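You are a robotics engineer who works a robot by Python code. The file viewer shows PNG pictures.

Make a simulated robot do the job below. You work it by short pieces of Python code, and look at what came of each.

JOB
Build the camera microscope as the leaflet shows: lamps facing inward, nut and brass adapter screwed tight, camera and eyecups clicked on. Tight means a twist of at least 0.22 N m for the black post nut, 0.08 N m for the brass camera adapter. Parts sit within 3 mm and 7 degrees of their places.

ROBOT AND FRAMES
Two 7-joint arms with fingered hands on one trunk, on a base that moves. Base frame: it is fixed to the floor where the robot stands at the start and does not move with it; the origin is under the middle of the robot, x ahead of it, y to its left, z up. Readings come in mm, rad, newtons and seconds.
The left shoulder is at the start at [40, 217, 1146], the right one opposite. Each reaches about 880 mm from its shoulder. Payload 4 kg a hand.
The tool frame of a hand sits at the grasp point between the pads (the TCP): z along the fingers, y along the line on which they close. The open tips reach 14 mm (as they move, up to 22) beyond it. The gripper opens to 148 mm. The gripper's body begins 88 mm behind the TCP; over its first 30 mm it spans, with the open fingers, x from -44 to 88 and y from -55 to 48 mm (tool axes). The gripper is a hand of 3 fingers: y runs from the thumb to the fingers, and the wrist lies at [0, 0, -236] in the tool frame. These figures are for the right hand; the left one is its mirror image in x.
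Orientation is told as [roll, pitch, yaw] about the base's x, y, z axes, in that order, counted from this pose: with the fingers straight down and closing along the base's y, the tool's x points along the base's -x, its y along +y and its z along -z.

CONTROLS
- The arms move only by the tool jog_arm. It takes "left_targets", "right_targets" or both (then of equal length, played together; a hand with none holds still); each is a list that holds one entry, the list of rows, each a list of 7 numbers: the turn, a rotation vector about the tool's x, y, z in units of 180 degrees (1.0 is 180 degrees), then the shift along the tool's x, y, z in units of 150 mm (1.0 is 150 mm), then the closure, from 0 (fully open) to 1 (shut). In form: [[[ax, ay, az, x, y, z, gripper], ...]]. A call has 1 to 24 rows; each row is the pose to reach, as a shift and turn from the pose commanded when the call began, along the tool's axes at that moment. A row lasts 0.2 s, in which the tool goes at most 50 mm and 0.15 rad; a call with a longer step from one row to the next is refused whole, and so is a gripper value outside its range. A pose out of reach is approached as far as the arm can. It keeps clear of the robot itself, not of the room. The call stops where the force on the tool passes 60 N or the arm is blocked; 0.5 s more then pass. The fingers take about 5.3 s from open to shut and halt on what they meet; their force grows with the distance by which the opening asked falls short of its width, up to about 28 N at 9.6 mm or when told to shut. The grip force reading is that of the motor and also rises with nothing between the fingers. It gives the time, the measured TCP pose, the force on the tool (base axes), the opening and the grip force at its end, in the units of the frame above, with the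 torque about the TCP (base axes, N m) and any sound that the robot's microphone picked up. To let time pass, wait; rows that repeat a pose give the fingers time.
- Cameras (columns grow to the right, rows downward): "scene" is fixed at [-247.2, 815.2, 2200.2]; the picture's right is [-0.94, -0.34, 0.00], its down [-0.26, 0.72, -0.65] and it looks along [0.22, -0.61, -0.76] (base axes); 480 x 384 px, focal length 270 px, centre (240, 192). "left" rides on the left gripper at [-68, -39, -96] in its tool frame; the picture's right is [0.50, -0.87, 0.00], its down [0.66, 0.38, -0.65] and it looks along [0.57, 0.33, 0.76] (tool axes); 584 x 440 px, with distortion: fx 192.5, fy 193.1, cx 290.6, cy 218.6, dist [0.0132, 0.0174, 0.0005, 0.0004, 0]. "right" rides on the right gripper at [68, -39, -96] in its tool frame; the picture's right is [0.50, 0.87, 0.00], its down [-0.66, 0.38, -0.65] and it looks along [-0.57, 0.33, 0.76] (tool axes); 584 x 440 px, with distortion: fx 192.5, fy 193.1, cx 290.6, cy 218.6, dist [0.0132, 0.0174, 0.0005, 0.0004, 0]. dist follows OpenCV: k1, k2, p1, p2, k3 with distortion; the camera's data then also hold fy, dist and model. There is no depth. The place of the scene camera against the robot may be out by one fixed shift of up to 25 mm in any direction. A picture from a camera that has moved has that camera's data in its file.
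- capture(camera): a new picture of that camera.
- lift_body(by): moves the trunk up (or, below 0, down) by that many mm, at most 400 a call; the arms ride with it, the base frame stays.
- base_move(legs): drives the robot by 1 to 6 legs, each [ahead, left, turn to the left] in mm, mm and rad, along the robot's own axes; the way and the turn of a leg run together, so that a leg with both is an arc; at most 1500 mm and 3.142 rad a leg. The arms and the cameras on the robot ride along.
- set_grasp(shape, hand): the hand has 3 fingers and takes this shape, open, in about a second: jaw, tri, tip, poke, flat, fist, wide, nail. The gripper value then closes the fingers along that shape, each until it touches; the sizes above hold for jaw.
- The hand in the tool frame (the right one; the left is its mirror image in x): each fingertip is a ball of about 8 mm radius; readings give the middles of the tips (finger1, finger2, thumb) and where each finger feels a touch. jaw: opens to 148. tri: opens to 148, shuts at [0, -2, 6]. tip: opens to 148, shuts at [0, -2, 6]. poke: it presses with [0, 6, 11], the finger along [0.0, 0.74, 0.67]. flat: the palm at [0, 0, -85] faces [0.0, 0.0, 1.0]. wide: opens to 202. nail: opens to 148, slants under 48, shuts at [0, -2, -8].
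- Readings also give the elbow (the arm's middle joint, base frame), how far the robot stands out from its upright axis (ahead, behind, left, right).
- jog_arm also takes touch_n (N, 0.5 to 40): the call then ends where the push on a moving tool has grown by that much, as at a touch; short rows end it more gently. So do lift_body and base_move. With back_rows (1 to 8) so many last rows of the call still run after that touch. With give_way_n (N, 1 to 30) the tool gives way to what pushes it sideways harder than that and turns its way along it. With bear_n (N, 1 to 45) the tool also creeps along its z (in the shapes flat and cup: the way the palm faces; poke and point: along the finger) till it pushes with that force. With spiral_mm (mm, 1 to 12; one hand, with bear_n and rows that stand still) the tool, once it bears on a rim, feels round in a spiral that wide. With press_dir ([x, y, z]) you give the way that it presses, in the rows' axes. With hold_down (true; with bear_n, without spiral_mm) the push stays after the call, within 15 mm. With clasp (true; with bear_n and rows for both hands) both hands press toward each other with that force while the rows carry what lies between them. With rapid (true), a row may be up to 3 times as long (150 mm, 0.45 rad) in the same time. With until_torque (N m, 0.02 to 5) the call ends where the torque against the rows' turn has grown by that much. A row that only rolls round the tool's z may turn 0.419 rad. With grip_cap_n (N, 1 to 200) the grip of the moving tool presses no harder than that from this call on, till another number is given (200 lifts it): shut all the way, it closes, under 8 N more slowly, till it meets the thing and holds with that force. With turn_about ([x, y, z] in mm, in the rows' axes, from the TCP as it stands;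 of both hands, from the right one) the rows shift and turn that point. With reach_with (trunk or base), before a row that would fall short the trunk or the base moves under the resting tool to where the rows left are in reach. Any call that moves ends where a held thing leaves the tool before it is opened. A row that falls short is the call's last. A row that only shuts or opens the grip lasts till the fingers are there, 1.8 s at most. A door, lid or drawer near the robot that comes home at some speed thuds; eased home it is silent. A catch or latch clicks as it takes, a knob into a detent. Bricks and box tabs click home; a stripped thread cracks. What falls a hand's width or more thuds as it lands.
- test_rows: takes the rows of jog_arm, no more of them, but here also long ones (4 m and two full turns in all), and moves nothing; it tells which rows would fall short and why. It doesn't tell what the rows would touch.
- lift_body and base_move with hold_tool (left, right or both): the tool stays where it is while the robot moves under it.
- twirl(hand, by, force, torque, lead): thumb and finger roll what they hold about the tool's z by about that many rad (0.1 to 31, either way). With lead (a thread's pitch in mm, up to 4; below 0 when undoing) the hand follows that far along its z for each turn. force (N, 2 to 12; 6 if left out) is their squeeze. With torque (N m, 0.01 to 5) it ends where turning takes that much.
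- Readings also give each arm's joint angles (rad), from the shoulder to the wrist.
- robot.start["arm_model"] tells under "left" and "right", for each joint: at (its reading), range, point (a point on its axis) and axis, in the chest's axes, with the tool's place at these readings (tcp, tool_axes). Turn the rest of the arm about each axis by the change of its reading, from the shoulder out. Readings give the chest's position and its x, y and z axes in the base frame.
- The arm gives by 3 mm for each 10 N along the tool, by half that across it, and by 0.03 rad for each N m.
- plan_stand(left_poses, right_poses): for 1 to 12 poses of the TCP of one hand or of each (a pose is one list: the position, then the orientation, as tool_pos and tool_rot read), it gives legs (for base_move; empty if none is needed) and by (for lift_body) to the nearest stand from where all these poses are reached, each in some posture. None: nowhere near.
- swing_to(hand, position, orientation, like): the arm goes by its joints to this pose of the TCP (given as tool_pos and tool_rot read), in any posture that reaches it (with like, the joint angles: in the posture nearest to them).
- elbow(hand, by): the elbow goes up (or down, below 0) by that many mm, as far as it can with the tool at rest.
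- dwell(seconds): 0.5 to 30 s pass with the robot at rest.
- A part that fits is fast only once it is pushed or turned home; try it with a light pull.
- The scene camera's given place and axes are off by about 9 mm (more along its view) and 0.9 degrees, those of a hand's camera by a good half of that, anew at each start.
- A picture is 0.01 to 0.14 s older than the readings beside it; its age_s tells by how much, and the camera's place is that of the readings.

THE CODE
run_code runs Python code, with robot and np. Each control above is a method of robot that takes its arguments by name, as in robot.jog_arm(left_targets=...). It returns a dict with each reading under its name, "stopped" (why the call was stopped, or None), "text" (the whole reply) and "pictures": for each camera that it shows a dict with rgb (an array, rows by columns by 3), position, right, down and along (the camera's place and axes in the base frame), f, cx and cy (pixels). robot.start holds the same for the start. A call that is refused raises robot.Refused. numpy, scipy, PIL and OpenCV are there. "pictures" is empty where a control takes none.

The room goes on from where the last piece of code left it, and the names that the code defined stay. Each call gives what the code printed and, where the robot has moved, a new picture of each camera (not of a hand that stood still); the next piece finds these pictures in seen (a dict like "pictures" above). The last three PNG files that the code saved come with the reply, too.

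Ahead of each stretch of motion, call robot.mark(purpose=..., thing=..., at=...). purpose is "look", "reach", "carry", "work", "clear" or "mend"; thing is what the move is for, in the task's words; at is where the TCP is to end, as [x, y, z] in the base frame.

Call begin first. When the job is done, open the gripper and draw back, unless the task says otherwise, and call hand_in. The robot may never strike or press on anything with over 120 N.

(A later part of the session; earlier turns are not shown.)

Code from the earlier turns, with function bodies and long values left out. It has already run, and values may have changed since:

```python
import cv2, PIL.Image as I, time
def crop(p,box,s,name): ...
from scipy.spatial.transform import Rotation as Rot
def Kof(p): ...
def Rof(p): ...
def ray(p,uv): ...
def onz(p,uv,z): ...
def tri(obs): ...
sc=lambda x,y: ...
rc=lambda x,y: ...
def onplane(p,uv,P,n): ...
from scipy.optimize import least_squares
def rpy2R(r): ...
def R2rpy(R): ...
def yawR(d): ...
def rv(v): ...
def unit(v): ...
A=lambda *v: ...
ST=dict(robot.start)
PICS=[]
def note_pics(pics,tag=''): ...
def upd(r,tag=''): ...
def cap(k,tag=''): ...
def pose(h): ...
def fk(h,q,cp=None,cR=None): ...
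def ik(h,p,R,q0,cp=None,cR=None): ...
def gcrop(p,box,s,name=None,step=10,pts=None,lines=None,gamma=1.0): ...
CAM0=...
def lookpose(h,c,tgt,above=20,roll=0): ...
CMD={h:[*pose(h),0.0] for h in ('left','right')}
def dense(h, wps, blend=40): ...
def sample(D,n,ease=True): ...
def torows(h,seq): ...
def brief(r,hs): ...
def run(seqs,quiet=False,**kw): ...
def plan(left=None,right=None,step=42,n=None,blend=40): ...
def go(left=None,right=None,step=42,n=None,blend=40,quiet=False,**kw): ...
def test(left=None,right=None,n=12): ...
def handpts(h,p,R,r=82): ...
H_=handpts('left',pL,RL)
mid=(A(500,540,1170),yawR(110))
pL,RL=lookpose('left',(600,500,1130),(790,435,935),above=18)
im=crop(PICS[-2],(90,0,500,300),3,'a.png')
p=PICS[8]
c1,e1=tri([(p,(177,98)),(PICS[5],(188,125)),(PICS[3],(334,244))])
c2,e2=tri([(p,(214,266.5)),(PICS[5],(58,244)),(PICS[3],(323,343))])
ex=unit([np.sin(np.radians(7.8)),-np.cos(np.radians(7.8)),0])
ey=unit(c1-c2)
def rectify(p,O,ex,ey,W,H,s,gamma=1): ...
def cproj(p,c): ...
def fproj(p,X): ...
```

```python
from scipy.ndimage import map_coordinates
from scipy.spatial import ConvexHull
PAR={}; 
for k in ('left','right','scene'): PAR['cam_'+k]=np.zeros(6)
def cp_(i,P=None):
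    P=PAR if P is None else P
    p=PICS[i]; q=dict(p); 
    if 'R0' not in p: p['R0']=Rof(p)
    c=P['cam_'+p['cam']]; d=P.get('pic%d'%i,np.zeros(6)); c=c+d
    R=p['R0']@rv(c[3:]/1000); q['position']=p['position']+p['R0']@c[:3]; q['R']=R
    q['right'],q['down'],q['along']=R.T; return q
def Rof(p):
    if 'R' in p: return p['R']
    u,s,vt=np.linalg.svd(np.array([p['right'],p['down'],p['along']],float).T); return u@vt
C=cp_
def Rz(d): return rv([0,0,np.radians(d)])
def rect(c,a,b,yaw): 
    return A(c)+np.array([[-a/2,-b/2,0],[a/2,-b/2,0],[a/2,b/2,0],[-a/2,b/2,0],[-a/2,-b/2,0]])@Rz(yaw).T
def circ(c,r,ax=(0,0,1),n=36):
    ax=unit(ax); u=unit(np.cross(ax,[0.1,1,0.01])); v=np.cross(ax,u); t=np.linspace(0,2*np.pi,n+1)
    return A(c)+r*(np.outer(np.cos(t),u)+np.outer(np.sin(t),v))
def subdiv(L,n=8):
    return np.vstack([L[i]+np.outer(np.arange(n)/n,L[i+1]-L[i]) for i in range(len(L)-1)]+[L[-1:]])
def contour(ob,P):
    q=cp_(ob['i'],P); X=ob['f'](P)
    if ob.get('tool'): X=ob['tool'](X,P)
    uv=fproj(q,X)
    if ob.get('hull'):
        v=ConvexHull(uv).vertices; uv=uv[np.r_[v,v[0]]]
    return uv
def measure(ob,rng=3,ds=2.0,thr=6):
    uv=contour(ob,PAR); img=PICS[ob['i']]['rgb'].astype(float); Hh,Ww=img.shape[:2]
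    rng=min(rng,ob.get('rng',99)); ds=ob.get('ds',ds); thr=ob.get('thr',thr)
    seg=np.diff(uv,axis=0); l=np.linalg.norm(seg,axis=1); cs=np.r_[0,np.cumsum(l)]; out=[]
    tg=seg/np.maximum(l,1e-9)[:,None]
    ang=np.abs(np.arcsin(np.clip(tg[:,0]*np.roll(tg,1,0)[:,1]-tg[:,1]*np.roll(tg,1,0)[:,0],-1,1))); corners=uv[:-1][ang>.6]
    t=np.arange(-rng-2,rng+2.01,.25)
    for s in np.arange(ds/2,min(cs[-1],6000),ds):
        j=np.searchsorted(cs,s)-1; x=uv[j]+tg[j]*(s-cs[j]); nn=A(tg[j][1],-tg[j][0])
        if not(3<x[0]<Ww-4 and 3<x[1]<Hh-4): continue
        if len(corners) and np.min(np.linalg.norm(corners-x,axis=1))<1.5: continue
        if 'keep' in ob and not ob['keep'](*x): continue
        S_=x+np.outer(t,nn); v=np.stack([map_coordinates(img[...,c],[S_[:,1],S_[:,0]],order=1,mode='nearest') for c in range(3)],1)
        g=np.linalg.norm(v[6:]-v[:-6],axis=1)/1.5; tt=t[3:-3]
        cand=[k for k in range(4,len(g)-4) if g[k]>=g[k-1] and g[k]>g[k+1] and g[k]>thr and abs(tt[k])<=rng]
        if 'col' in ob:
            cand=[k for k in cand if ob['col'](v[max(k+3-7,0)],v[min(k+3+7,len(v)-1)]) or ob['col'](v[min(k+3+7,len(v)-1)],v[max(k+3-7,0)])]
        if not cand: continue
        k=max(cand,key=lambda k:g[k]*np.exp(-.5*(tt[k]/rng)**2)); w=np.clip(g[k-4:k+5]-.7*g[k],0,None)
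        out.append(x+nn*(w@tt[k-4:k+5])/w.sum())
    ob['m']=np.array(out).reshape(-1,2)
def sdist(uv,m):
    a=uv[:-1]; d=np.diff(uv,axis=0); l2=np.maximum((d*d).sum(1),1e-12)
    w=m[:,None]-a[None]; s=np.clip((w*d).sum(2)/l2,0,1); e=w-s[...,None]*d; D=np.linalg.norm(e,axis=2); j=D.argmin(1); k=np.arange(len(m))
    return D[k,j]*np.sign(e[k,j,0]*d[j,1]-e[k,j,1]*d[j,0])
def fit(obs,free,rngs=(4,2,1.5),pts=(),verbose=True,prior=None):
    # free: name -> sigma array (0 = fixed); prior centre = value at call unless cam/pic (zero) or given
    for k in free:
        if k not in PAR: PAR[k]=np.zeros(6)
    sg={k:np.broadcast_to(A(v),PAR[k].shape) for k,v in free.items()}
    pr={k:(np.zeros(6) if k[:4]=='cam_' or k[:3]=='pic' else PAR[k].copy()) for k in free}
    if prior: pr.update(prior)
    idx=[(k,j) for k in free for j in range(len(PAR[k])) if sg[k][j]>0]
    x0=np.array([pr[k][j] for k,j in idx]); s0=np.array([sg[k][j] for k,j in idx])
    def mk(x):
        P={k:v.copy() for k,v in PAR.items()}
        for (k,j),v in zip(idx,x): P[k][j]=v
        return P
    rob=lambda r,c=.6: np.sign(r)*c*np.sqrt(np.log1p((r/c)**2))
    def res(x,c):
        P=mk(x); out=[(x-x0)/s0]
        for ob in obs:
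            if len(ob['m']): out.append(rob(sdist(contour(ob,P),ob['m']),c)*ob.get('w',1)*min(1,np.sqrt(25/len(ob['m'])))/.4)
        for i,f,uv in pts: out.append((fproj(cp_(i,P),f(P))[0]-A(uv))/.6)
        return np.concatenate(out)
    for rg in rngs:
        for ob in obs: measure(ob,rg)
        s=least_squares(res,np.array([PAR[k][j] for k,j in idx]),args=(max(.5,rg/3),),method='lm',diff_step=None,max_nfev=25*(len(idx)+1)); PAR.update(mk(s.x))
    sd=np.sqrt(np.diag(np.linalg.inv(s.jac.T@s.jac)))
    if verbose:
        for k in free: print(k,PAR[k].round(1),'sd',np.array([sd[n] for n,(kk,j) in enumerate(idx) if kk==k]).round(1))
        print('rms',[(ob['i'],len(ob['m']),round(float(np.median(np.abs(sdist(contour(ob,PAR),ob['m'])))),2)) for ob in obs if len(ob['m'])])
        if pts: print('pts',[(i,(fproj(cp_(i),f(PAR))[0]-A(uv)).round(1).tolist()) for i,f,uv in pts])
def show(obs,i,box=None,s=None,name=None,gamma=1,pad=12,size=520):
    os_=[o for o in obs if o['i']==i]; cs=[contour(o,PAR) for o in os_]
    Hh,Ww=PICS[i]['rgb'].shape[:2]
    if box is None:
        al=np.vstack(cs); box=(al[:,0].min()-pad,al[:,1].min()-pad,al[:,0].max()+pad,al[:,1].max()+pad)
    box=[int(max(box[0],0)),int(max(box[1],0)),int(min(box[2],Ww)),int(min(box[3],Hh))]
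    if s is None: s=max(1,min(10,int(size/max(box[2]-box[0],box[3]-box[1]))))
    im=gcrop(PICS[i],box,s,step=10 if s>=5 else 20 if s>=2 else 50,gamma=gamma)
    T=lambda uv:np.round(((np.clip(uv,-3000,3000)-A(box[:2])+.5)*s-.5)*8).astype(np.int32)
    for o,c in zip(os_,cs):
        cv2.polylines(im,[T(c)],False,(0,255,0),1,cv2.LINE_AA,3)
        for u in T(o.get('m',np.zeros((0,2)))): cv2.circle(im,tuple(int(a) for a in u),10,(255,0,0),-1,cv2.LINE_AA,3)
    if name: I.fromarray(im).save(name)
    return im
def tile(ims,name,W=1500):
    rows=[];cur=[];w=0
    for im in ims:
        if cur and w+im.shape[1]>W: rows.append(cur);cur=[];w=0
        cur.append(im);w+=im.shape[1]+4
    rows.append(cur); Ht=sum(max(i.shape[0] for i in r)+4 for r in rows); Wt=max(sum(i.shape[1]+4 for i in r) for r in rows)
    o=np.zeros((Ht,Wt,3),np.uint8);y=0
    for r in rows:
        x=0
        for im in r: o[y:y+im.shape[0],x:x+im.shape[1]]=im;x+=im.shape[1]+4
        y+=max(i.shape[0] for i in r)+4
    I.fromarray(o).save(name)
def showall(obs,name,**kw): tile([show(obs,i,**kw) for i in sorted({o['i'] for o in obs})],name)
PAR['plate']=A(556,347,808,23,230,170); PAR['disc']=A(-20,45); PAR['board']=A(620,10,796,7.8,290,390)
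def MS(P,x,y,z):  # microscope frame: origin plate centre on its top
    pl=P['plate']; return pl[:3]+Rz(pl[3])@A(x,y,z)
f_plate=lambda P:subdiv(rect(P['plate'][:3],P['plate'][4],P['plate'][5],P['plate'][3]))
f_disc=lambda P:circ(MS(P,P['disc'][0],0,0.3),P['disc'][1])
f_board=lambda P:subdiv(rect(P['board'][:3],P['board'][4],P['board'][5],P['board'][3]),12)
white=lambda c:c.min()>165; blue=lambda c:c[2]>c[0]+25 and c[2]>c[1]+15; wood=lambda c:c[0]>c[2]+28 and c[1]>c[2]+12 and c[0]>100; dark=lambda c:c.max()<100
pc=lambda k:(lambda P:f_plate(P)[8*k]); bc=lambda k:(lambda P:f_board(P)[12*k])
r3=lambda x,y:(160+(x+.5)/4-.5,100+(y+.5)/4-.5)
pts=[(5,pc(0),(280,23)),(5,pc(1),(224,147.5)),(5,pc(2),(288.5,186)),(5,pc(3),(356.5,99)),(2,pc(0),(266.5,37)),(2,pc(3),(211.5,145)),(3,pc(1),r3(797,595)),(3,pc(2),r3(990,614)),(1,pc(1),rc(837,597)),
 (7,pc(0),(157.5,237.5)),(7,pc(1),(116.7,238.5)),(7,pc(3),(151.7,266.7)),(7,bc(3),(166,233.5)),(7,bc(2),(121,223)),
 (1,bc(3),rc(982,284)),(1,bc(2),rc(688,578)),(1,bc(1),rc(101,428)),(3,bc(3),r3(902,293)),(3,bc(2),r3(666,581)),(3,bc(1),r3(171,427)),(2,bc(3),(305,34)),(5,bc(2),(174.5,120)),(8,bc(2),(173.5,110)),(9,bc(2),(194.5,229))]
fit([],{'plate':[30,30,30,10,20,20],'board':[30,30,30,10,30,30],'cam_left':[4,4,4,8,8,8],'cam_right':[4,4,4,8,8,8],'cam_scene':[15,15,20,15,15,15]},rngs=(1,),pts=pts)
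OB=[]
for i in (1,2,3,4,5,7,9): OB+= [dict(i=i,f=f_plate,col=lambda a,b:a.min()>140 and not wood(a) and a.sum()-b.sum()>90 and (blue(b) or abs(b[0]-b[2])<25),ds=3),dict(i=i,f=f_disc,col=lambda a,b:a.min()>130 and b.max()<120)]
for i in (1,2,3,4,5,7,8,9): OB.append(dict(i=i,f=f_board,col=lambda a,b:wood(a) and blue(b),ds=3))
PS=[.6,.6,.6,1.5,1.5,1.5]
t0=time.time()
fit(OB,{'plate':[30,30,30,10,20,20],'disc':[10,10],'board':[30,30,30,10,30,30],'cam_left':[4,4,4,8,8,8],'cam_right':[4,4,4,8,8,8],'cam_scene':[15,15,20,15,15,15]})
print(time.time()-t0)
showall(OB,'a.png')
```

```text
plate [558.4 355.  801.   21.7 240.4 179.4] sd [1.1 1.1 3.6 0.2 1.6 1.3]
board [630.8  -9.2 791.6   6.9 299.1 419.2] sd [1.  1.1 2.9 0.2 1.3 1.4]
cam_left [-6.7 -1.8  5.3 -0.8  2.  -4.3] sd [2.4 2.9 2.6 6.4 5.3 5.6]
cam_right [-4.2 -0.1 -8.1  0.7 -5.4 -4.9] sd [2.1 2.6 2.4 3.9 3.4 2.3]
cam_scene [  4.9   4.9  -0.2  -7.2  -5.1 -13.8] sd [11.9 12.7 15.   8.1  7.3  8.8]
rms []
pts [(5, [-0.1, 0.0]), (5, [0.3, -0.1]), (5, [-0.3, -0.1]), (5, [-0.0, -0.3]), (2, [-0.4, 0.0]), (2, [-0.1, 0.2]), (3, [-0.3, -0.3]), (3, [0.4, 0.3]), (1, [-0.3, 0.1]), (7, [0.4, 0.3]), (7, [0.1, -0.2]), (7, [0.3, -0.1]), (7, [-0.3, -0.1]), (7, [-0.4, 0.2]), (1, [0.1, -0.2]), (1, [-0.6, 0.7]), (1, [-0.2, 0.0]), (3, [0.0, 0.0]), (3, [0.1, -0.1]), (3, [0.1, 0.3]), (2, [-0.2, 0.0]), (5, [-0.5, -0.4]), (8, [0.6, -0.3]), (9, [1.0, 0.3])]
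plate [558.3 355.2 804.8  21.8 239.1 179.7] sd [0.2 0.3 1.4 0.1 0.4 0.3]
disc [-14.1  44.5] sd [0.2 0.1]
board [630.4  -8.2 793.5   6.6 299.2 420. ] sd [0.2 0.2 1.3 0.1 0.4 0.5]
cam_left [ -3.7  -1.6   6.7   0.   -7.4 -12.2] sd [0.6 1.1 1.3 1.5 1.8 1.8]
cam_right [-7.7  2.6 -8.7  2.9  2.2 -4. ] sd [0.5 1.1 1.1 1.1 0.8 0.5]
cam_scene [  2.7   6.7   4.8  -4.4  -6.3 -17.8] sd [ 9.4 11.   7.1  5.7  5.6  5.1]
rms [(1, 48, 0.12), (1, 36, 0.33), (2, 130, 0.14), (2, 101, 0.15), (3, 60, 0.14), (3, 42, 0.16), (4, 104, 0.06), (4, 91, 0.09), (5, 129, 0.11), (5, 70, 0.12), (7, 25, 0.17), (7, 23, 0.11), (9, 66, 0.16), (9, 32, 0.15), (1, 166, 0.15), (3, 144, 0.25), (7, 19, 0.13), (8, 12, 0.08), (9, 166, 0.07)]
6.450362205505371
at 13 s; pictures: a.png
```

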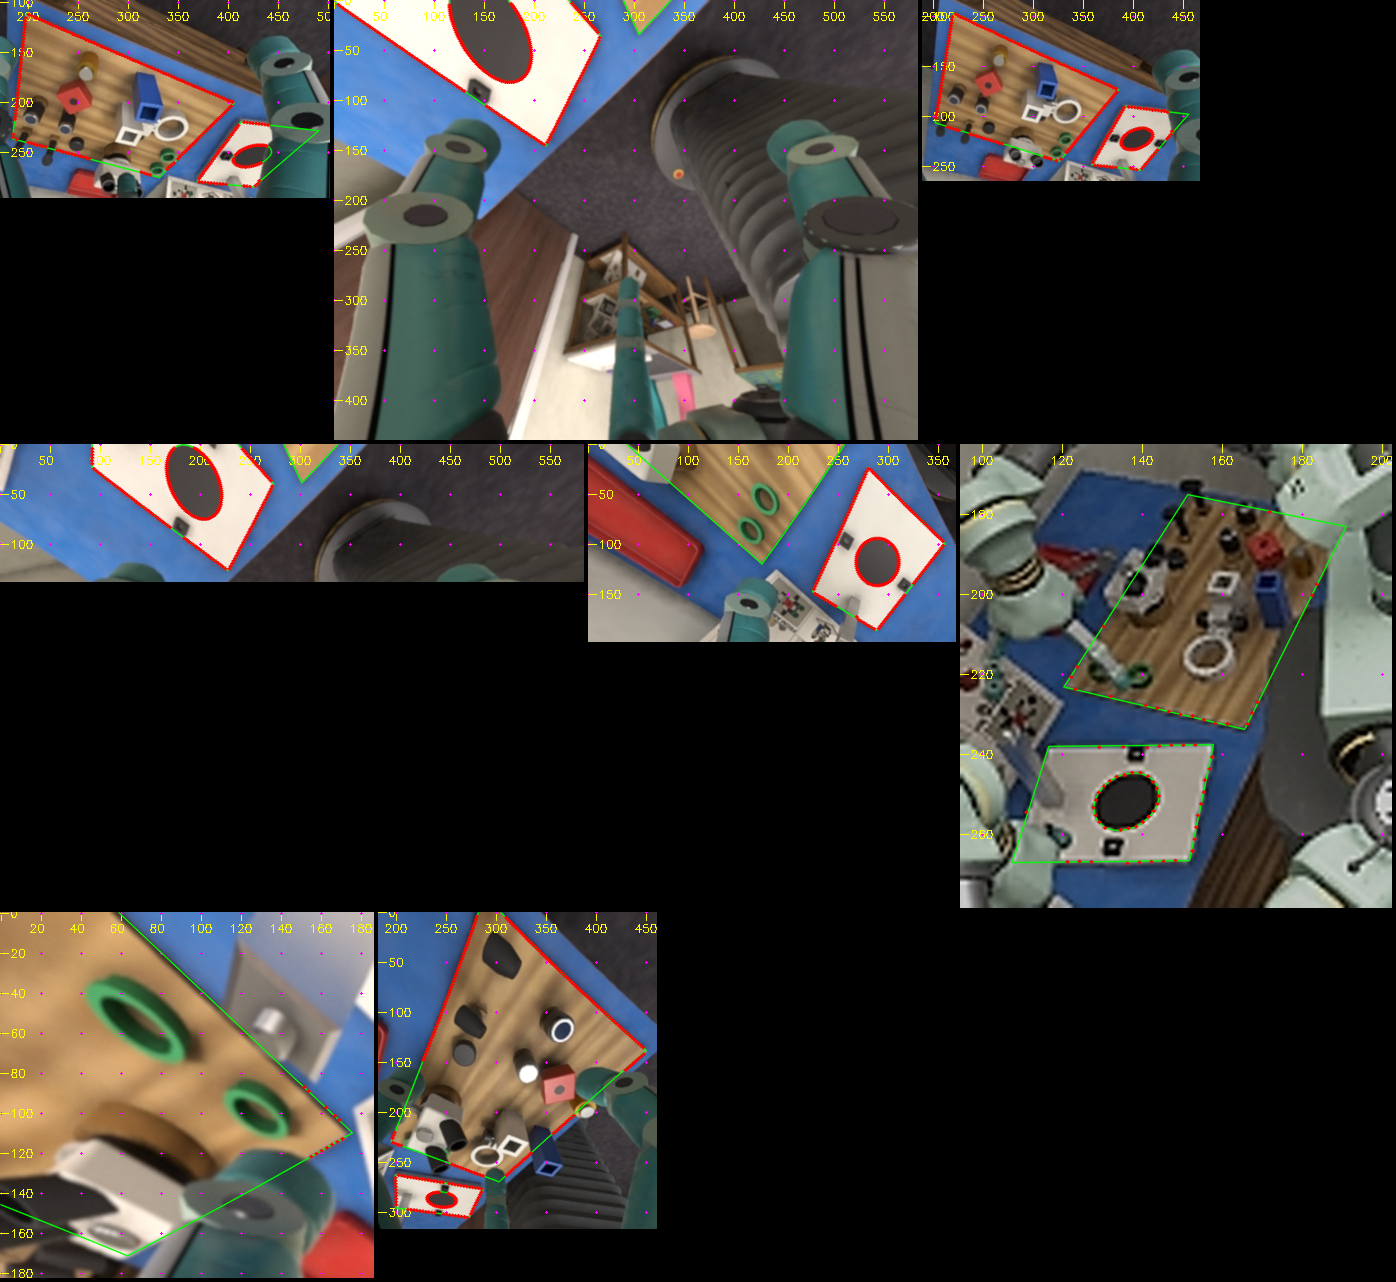

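```python
def contour(ob,P):
    q=cp_(ob['i'],P); X=ob['f'](P)
    c=(X-q['position'])@q['R']
    if not ob.get('hull'):
        ok=(c[:,2]>5)&(np.hypot(c[:,0],c[:,1])<2.6*c[:,2])
        if not ok.all():
            if ok.sum()<2: return np.array([[-50.,-50],[-60,-60]])
            k=np.argmin(ok); c=np.roll(c,-k,0)[np.roll(ok,-k)]
    uv=cproj(q,c)
    if ob.get('hull'):
        v=ConvexHull(uv).vertices; uv=uv[np.r_[v,v[0]]]
    return uv
CAMF={'cam_left':[4,4,4,8,8,8],'cam_right':[4,4,4,8,8,8],'cam_scene':[15,15,20,15,15,15]}
BASEF={'plate':[30,30,30,10,20,20],'disc':[10,10],'board':[30,30,30,10,30,30]}
fit(OB,{**BASEF,**CAMF},rngs=(3,1.5))
T=lambda *a: tri([(C(i),uv) for i,uv in a])
print('lamp2 head',T((1,(218.7,257.5)),(3,(231,222)),(9,(273.5,109)),(7,(148,180))))
print('lamp1 head',T((1,(188.7,250)),(3,(207,215)),(9,(304,43)),(7,(152.5,173))))
print('sockR',T((5,(257.7,96.7)),(3,r3(888,490)),(7,(138.5,240))))
print('sockL',T((5,(316,141)),(2,(143,92)),(7,(132.7,263.2))))
print('stud',T((5,(254.7,202.5)),(8,(135,55)),(7,(106.5,235))))
tile([gcrop(PICS[8],(100,0,190,95),7),gcrop(PICS[2],(125,70,170,115),12,gamma=.6),gcrop(PICS[5],(240,80,280,115),12,gamma=.6),gcrop(PICS[5],(298,122,338,157),12,gamma=.6),gcrop(PICS[5],(235,180,275,215),12)],'a.png')
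```

```text
plate [558.4 355.3 804.3  21.9 239.2 179.9] sd [0.2 0.2 1.1 0.1 0.4 0.3]
disc [-14.1  44.5] sd [0.2 0.1]
board [630.3  -8.3 793.2   6.6 299.5 419.4] sd [0.2 0.2 1.1 0.  0.3 0.2]
cam_left [ -3.6  -2.    6.3  -0.1  -5.7 -13.6] sd [0.5 0.9 1.  1.1 1.2 1.1]
cam_right [-7.8  1.3 -8.1  1.2  2.4 -3.6] sd [0.4 0.8 0.9 0.9 0.7 0.4]
cam_scene [  2.8   6.7   3.2  -4.2  -6.  -18. ] sd [ 9.3 11.   7.   5.6  5.6  5.1]
rms [(1, 48, 0.15), (1, 36, 0.28), (2, 129, 0.1), (2, 101, 0.18), (3, 58, 0.13), (3, 42, 0.16), (4, 105, 0.08), (4, 91, 0.07), (5, 129, 0.18), (5, 70, 0.13), (7, 24, 0.15), (7, 23, 0.11), (9, 65, 0.17), (9, 32, 0.15), (1, 164, 0.15), (2, 25, 0.05), (3, 144, 0.24), (4, 27, 0.06), (5, 86, 0.07), (7, 19, 0.11), (8, 12, 0.1), (9, 166, 0.08)]
lamp2 head (array([ 755.556, -110.145,  855.085]), [0.4, 2.3, 0.4, 1.7])
lamp1 head (array([ 762.657, -173.934,  855.882]), [1.7, 2.3, 0.9, 1.8])
sockR (array([572.29 , 283.646, 812.888]), [1.0, 0.5, 0.7])
sockL (array([518.045, 417.701, 814.507]), [0.7, 1.2, 0.9])
stud (array([634.929, 386.62 , 989.704]), [1.4, 1.8, 0.8])
at 13 s; pictures: a.png
```

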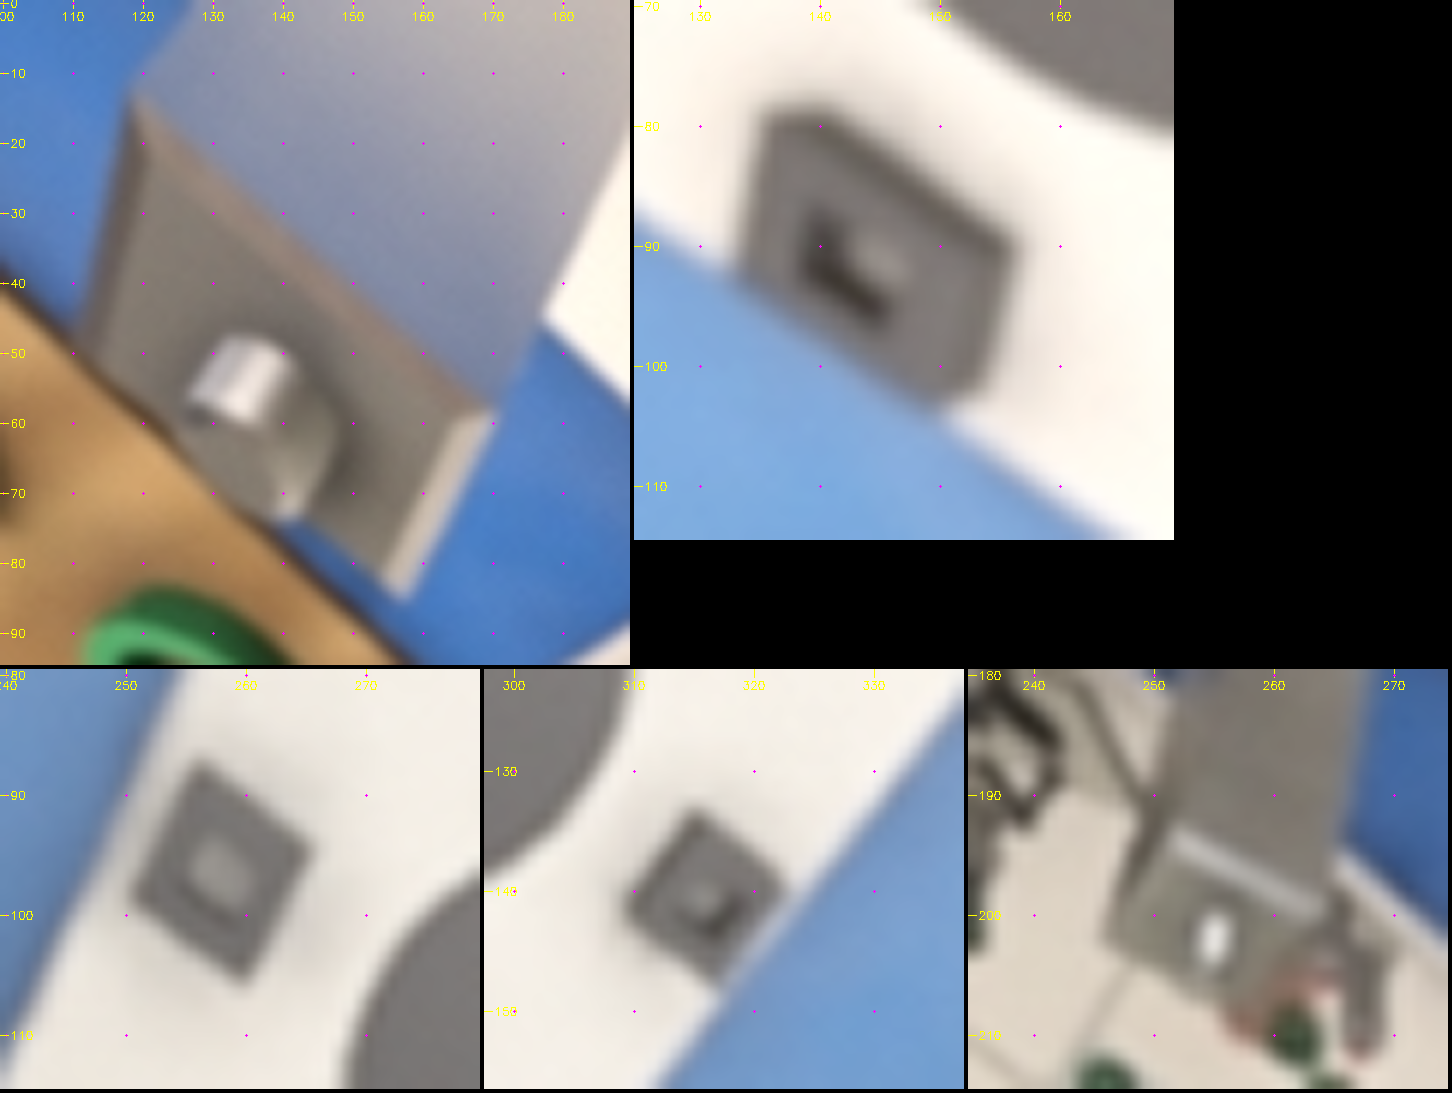

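```python
def box(c,a,b,h,yaw): 
    r=rect(c,a,b,yaw)[:4]; return np.vstack([r,r+A(0,0,h)])
PAR['sock']=A(-14,72,22,12)
f_sock=lambda s:(lambda P:box(MS(P,P['sock'][0],s*P['sock'][1],0),P['sock'][2],P['sock'][2],P['sock'][3],P['plate'][3]))
PAR['post']=A(83,0,25,183)
f_post=lambda P:box(MS(P,P['post'][0],P['post'][1],0),P['post'][2],P['post'][2],P['post'][3],P['plate'][3])
f_ptop=lambda P:rect(MS(P,P['post'][0],P['post'][1],P['post'][3]),P['post'][2],P['post'][2],P['plate'][3])
# lamp local: origin stalk foot (board level), +x = shining way ; head: z of axis over stalk, tilt, back len, mid, front len, r back, r front, stalk width
PAR['lampshape']=A(62,25,-12,3,20,7,10,10)
PAR['lampA']=A(751,-110,6.6); PAR['lampB']=A(758,-174,6.6)
def lamphead(P):
    z,t,b,m,f,r0,r1,w=P['lampshape']; ax=A(np.cos(np.radians(t)),0,-np.sin(np.radians(t))); o=A(0,0,z)
    return np.vstack([circ(o+ax*b,r0,ax,24),circ(o+ax*m,r1,ax,24),circ(o+ax*f,r1,ax,24)])
def lampstalk(P,z0=12): w=P['lampshape'][7]; return box((0,0,z0),w,w,P['lampshape'][0]-z0,0)
def onboard(k,g): return lambda P: g(P)@Rz(P[k][2]).T+A(P[k][0],P[k][1],P['board'][2])
dk=lambda a,b:a.max()<105 and b.sum()-a.sum()>70
OL=[dict(i=i,f=onboard(k,lamphead),hull=1,col=dk,ds=1.5) for k in('lampA','lampB') for i in (1,3,7,9)]+[dict(i=i,f=onboard(k,lampstalk),hull=1,col=dk,ds=1.5) for k in('lampA','lampB') for i in (1,3,7)]
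fit(OL,{'lampA':[10,10,3],'lampB':[10,10,3],'lampshape':[8,15,6,6,6,3,3,2]},rngs=(4,3,2,1.5))
OS=[dict(i=i,f=f_sock(s),hull=1,col=dk,ds=1.5) for s,ii in ((-1,(1,3,5)),(1,(2,3,4,5))) for i in ii]
OP=[dict(i=i,f=f_post,hull=1) for i in (3,5,8)]+[dict(i=8,f=f_ptop)]
fit(OS+OP,{'sock':[5,5,4,5],'post':[5,0,4,10]},rngs=(5,3,2,1.5))
showall(OL,'a.png',gamma=.6); showall(OS+OP,'b.png')
```

```text
lampA [ 749.3 -110.1    7.9] sd [0.6 0.1 0.8]
lampB [ 756.7 -174.6    5.7] sd [0.6 0.1 0.6]
lampshape [ 65.2  26.2 -13.5   2.1  20.2   8.1  11.7  13.6] sd [0.5 1.3 0.7 1.2 0.7 0.2 0.1 0.2]
rms [(1, 22, 0.25), (3, 19, 0.31), (7, 11, 0.1), (9, 52, 0.12), (1, 12, 0.17), (3, 19, 0.37), (7, 10, 0.09), (9, 84, 0.09), (1, 25, 0.21), (3, 19, 0.23), (7, 3, 0.45), (1, 27, 0.15), (3, 20, 0.26), (7, 4, 0.35)]
sock [-13.9  72.3  20.6  13.8] sd [0.1 0.1 0.2 0.4]
post [ 83.1   0.   23.8 179.3] sd [0.  0.1 0.1]
rms [(1, 14, 0.33), (3, 9, 0.32), (5, 25, 0.19), (2, 40, 0.31), (3, 10, 0.38), (4, 25, 0.11), (5, 19, 0.18), (3, 57, 0.7), (5, 57, 0.53), (8, 90, 0.26), (8, 83, 0.12)]
at 13 s; pictures: a.png, b.png
```

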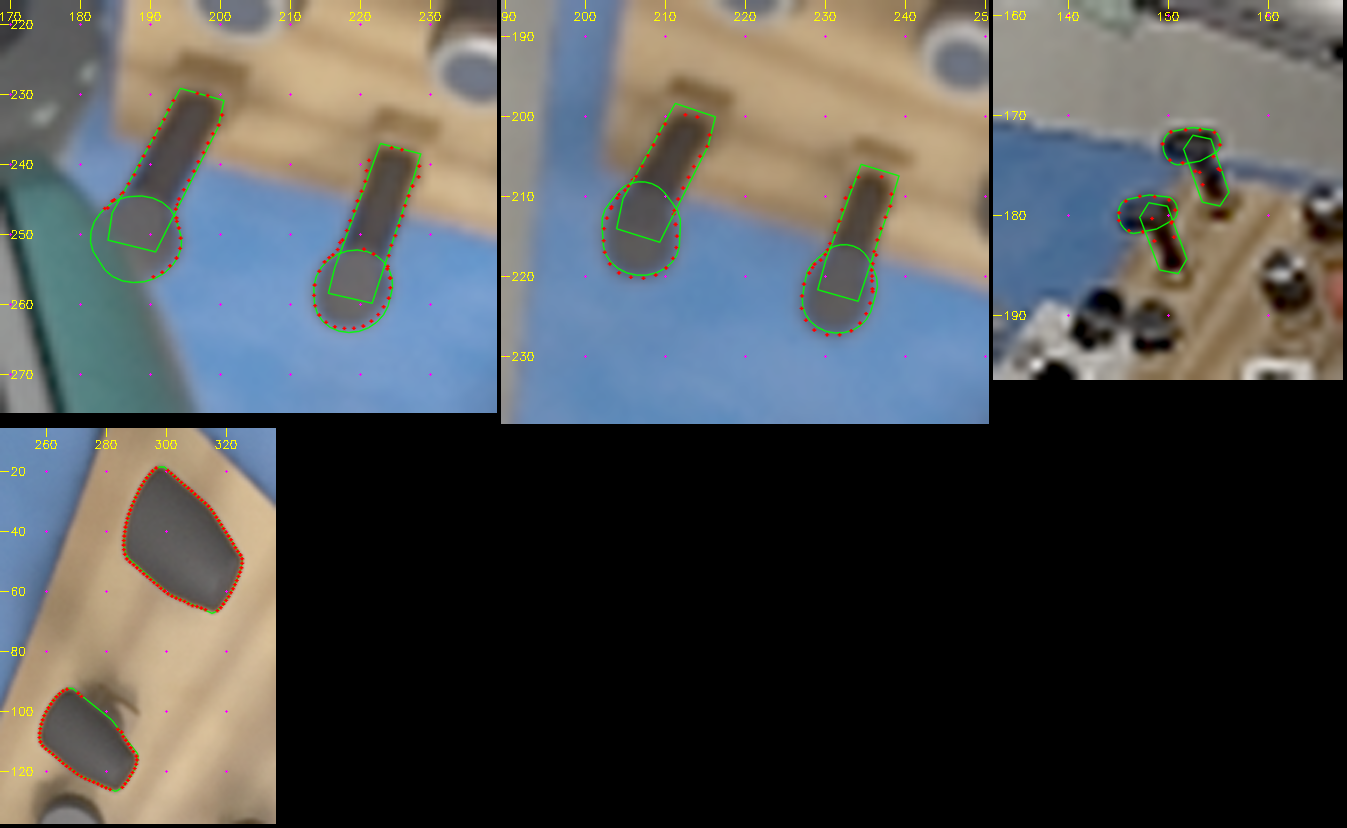

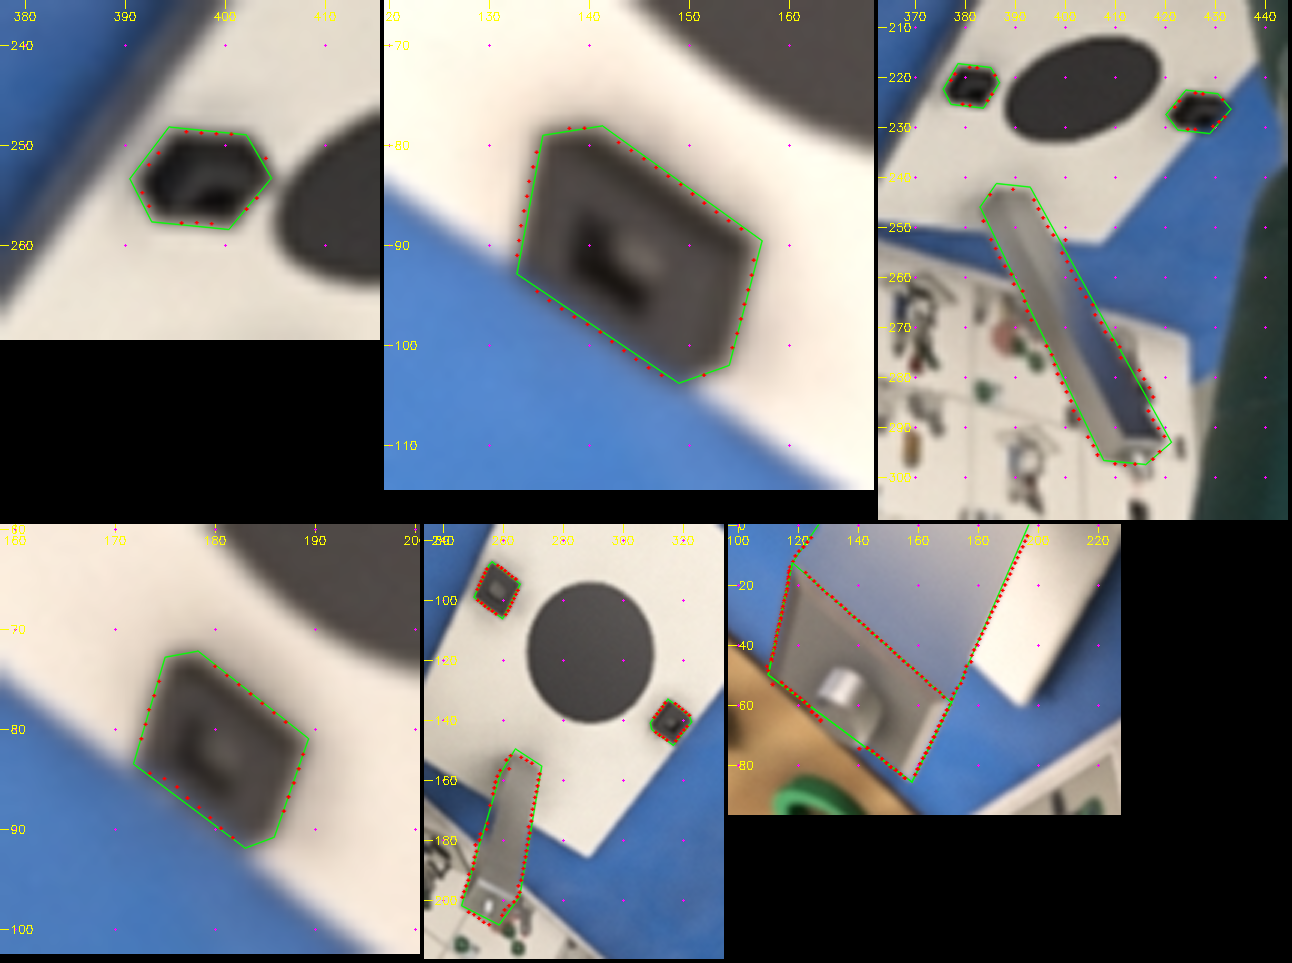

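```python
def toolcam(i):
    p=PICS[i]; h=p['cam']; q=dict(p); c=PAR['cam_'+h]; t,R=CAM0[h]
    q['R']=R@rv(c[3:]/1000); q['position']=t+R@c[:3]; return q
for p in PICS:
    if p['cam']!='scene': print(p['i'],p['cam'],p['tR'].T@(p['position']-p['tp']),Rot.from_matrix(CAM0[p['cam']][1].T@p['tR'].T@Rof(p)).as_rotvec()*1000)
n1=A(.5,-.866,0); d1=A(.866,.5,0)
for i,th_,f1 in [(1,[(161,159.5),(152,217)],[(457,161),(480,219)]),(9,[(201,177),(137,217)],[(427.5,170.5),(485,219)])]:
    q=toolcam(i)
    for w in (9,12,15):
        a=[onplane(q,uv,(w,0,0),A(1,0,0)) for uv in th_]; b=[onplane(q,uv,n1*w,n1) for uv in f1]
        print(i,w,'thumb r,z',[(round(-x[1],1),round(x[2],1)) for x in a],'f1',[(round(x@d1,1),round(x[2],1)) for x in b])
def ballring(q,c,r=8):
    return circ(c,r,A(c)-q['position'])
tile([gcrop(toolcam(i),(100,120,540,330),3,lines=[ballring(toolcam(i),t) for t in PICS[i]['tips']],step=20) for i in (1,9)],'a.png')
```

```text
1 right [ 67.519 -37.835 -94.333] [0.036 1.857 0.939]
2 left [-66.708 -39.392 -95.955] [-0.492 -0.886 -1.3  ]
3 right [ 66.817 -36.233 -96.3  ] [-0.727 -0.85  -2.066]
4 left [-67.113 -39.593 -96.69 ] [ 1.446  1.373 -0.19 ]
5 right [ 67.048 -37.743 -96.299] [-2.472 -0.411  1.205]
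6 left [-67.899 -37.957 -95.092] [-2.134 -0.957 -0.931]
8 left [-67.67  -37.345 -96.478] [0.138 0.885 0.891]
9 right [ 64.519 -38.61  -94.943] [-1.154 -0.503  3.33 ]
1 9 thumb r,z [(np.float64(78.4), np.float64(-22.8)), (np.float64(66.6), np.float64(-54.0))] f1 [(np.float64(78.3), np.float64(-23.5)), (np.float64(67.0), np.float64(-54.7))]
1 12 thumb r,z [(np.float64(76.8), np.float64(-26.9)), (np.float64(65.6), np.float64(-56.5))] f1 [(np.float64(76.3), np.float64(-27.1)), (np.float64(65.6), np.float64(-56.9))]
1 15 thumb r,z [(np.float64(75.3), np.float64(-31.0)), (np.float64(64.7), np.float64(-59.0))] f1 [(np.float64(74.3), np.float64(-30.7)), (np.float64(64.1), np.float64(-59.0))]
9 9 thumb r,z [(np.float64(61.8), np.float64(-22.6)), (np.float64(69.8), np.float64(-56.0))] f1 [(np.float64(68.1), np.float64(-21.8)), (np.float64(67.9), np.float64(-55.2))]
9 12 thumb r,z [(np.float64(61.0), np.float64(-26.7)), (np.float64(68.7), np.float64(-58.3))] f1 [(np.float64(66.6), np.float64(-25.5)), (np.float64(66.4), np.float64(-57.4))]
9 15 thumb r,z [(np.float64(60.3), np.float64(-30.8)), (np.float64(67.6), np.float64(-60.7))] f1 [(np.float64(65.1), np.float64(-29.2)), (np.float64(64.9), np.float64(-59.5))]
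at 13 s; pictures: a.png
```

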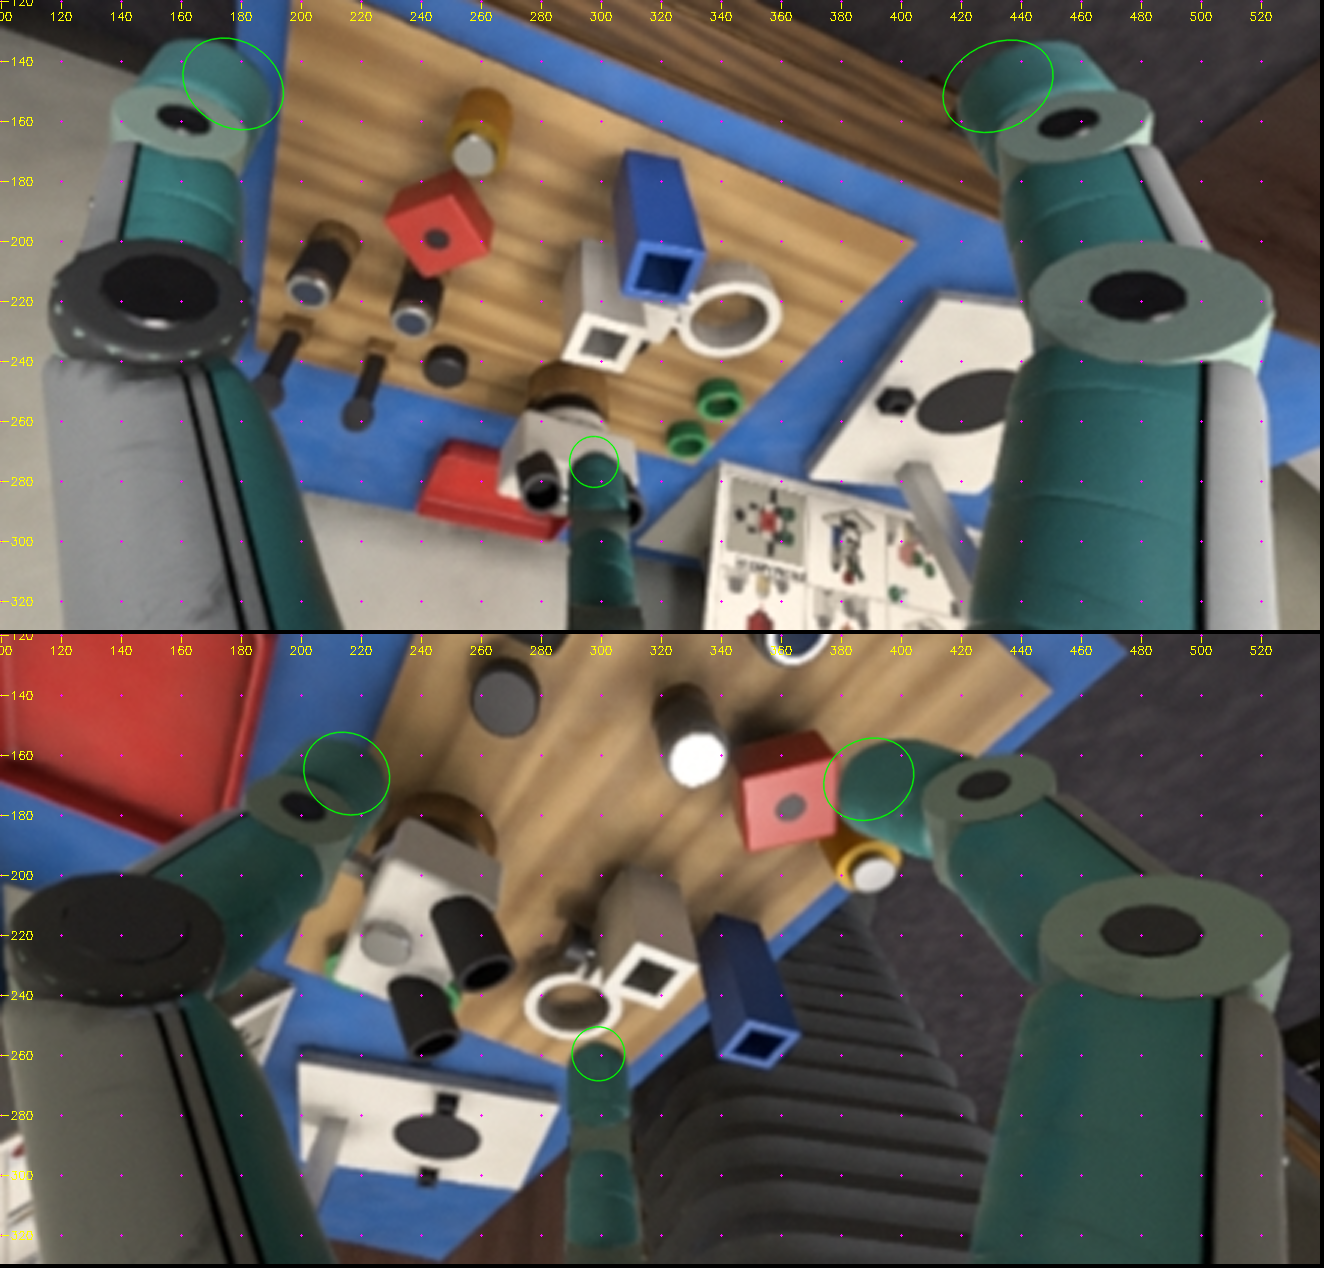

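```python
M=lambda x,y,z:MS(PAR,x,y,z)
pL,RL=lookpose('left',M(-60,355,235),M(15,0,150),above=6)
print(pL,np.degrees(R2rpy(RL))); print((handpts('left',pL,RL)-M(0,0,0))@Rz(22))
q,e=ik('left',pL,RL,ST['left_joint angles']); print(q,e,fk('left',q)[2])
G=lambda w:1-w/148.
la=PAR['lampA']; gA=A(la[0],la[1],PAR['board'][2]+72)+Rz(6.7)@A(9.3,0,0); print(gA)
test(left=[(A(560,520,1110),rv(Rot.from_matrix(RL@CMD['left'][1].T).as_rotvec()*.45)@CMD['left'][1]),(pL,RL)],right=[(gA+A(0,0,40),yawR(96.7),G(52))])
```

```text
[ 438.644  560.635 1020.501] [ 24.266  35.435 161.712]
[[ -20.764  171.704  266.62 ]
 [-109.034  246.53   184.278]
 [  29.965  275.701  184.262]
 [ -59.48   355.087  235.   ]
 [ -66.537  389.887  391.474]]
[ 1.085  0.955 -1.135  1.934 -1.761  1.258  1.124] 0.04630115761569759 [[  56.062  372.592 1265.995]
 [  24.666  435.377 1266.178]
 [  34.74   540.439 1236.958]
 [  88.201  783.085 1169.469]
 [ 181.196  771.552 1172.955]
 [ 350.847  691.653 1195.65 ]
 [ 371.345  661.06  1154.797]]
[ 758.538 -109.027  865.209]
every row is in reach
left fingertips at the last pose, as now bent (base frame): [[364.0, 544.0, 989.0], [474.0, 508.0, 1071.0], [482.0, 624.0, 989.0]]
right fingertips at the last pose, as now bent (base frame): [[734.0, -165.0, 900.0], [722.0, -61.0, 901.0], [818.0, -103.0, 901.0]]
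at 13 s; pictures: scene
```

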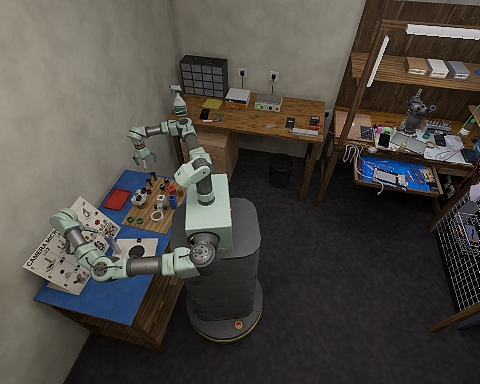

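```python
fl=lambda v:[round(float(x),1) for x in v]
robot.mark(purpose='reach',thing='first lamp',at=fl(gA))
r=go(left=[(A(570,520,1090),rv(Rot.from_matrix(RL@CMD['left'][1].T).as_rotvec()*.45)@CMD['left'][1]),(pL,RL)],right=[(gA+A(0,0,40),yawR(96.7),G(52))],n=11)
a=cap('left','parked'); b=cap('right','above lampA')
platecol=lambda a,b:a.min()>140 and not wood(a) and a.sum()-b.sum()>90 and (blue(b) or abs(b[0]-b[2])<25)
def baseobs(i): return [dict(i=i,f=f_plate,col=platecol,ds=3),dict(i=i,f=f_disc,col=lambda a,b:a.min()>130 and b.max()<120),dict(i=i,f=f_board,col=lambda a,b:wood(a) and blue(b),ds=3)]
for p in (a,b):
    o=baseobs(p['i']); fit(o,{'pic%d'%p['i']:[2,2,2,3,3,3]}); OB+=o
    print(p['tR'].T@(p['position']-p['tp']))
o=[dict(i=b['i'],f=onboard(k,g),hull=1,col=dk) for k in('lampA','lampB') for g in (lamphead,lampstalk)]
tile([show(OB+o,b['i'],(100,0,500,300),3)],'a.png')
```

```text
t 15.5 stopped: None
left [436.7, 561.2, 1021.3] [ 24.1  35.3 161.8] F [0.3, -0.1, 0.5] T [-0.01, 0.03, 0.03] w 147.9 gf 0.0 [[-70.7, 41.0, 5.9], [71.3, 42.1, 5.5], [-0.1, -82.4, 6.9]]
right [757.5, -109.3, 906.1] [ 0.1 -0.3 96.7] F [0.1, -0.2, 0.4] T [0.0, 0.02, 0.02] w 51.2 gf 0.1 [[28.9, 18.0, 6.0], [-28.4, 16.5, 5.4], [-0.1, -33.6, 6.7]]
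   left joints allow a turn about the tool's z of : [4.014, -2.443]
   right joints allow a turn about the tool's z of : [3.142, -2.793]
pic 10 left parked
pic 11 right above lampA
pic10 [0.4 1.5 4.3 7.  3.7 3.1] sd [0.8 0.9 0.7 1.5 1.3 2. ]
rms [(10, 120, 0.35), (10, 54, 0.38), (10, 35, 0.11)]
[-67.434 -39.513 -97.163]
pic11 [ 1.7  0.5  2.1 -2.6 -2.9  1. ] sd [0.4 0.7 0.3 1.4 1.2 1.3]
rms [(11, 20, 0.1), (11, 13, 0.24), (11, 136, 0.06)]
[ 66.286 -40.871 -96.081]
at 16 s; pictures: scene, right, left, a.png
```

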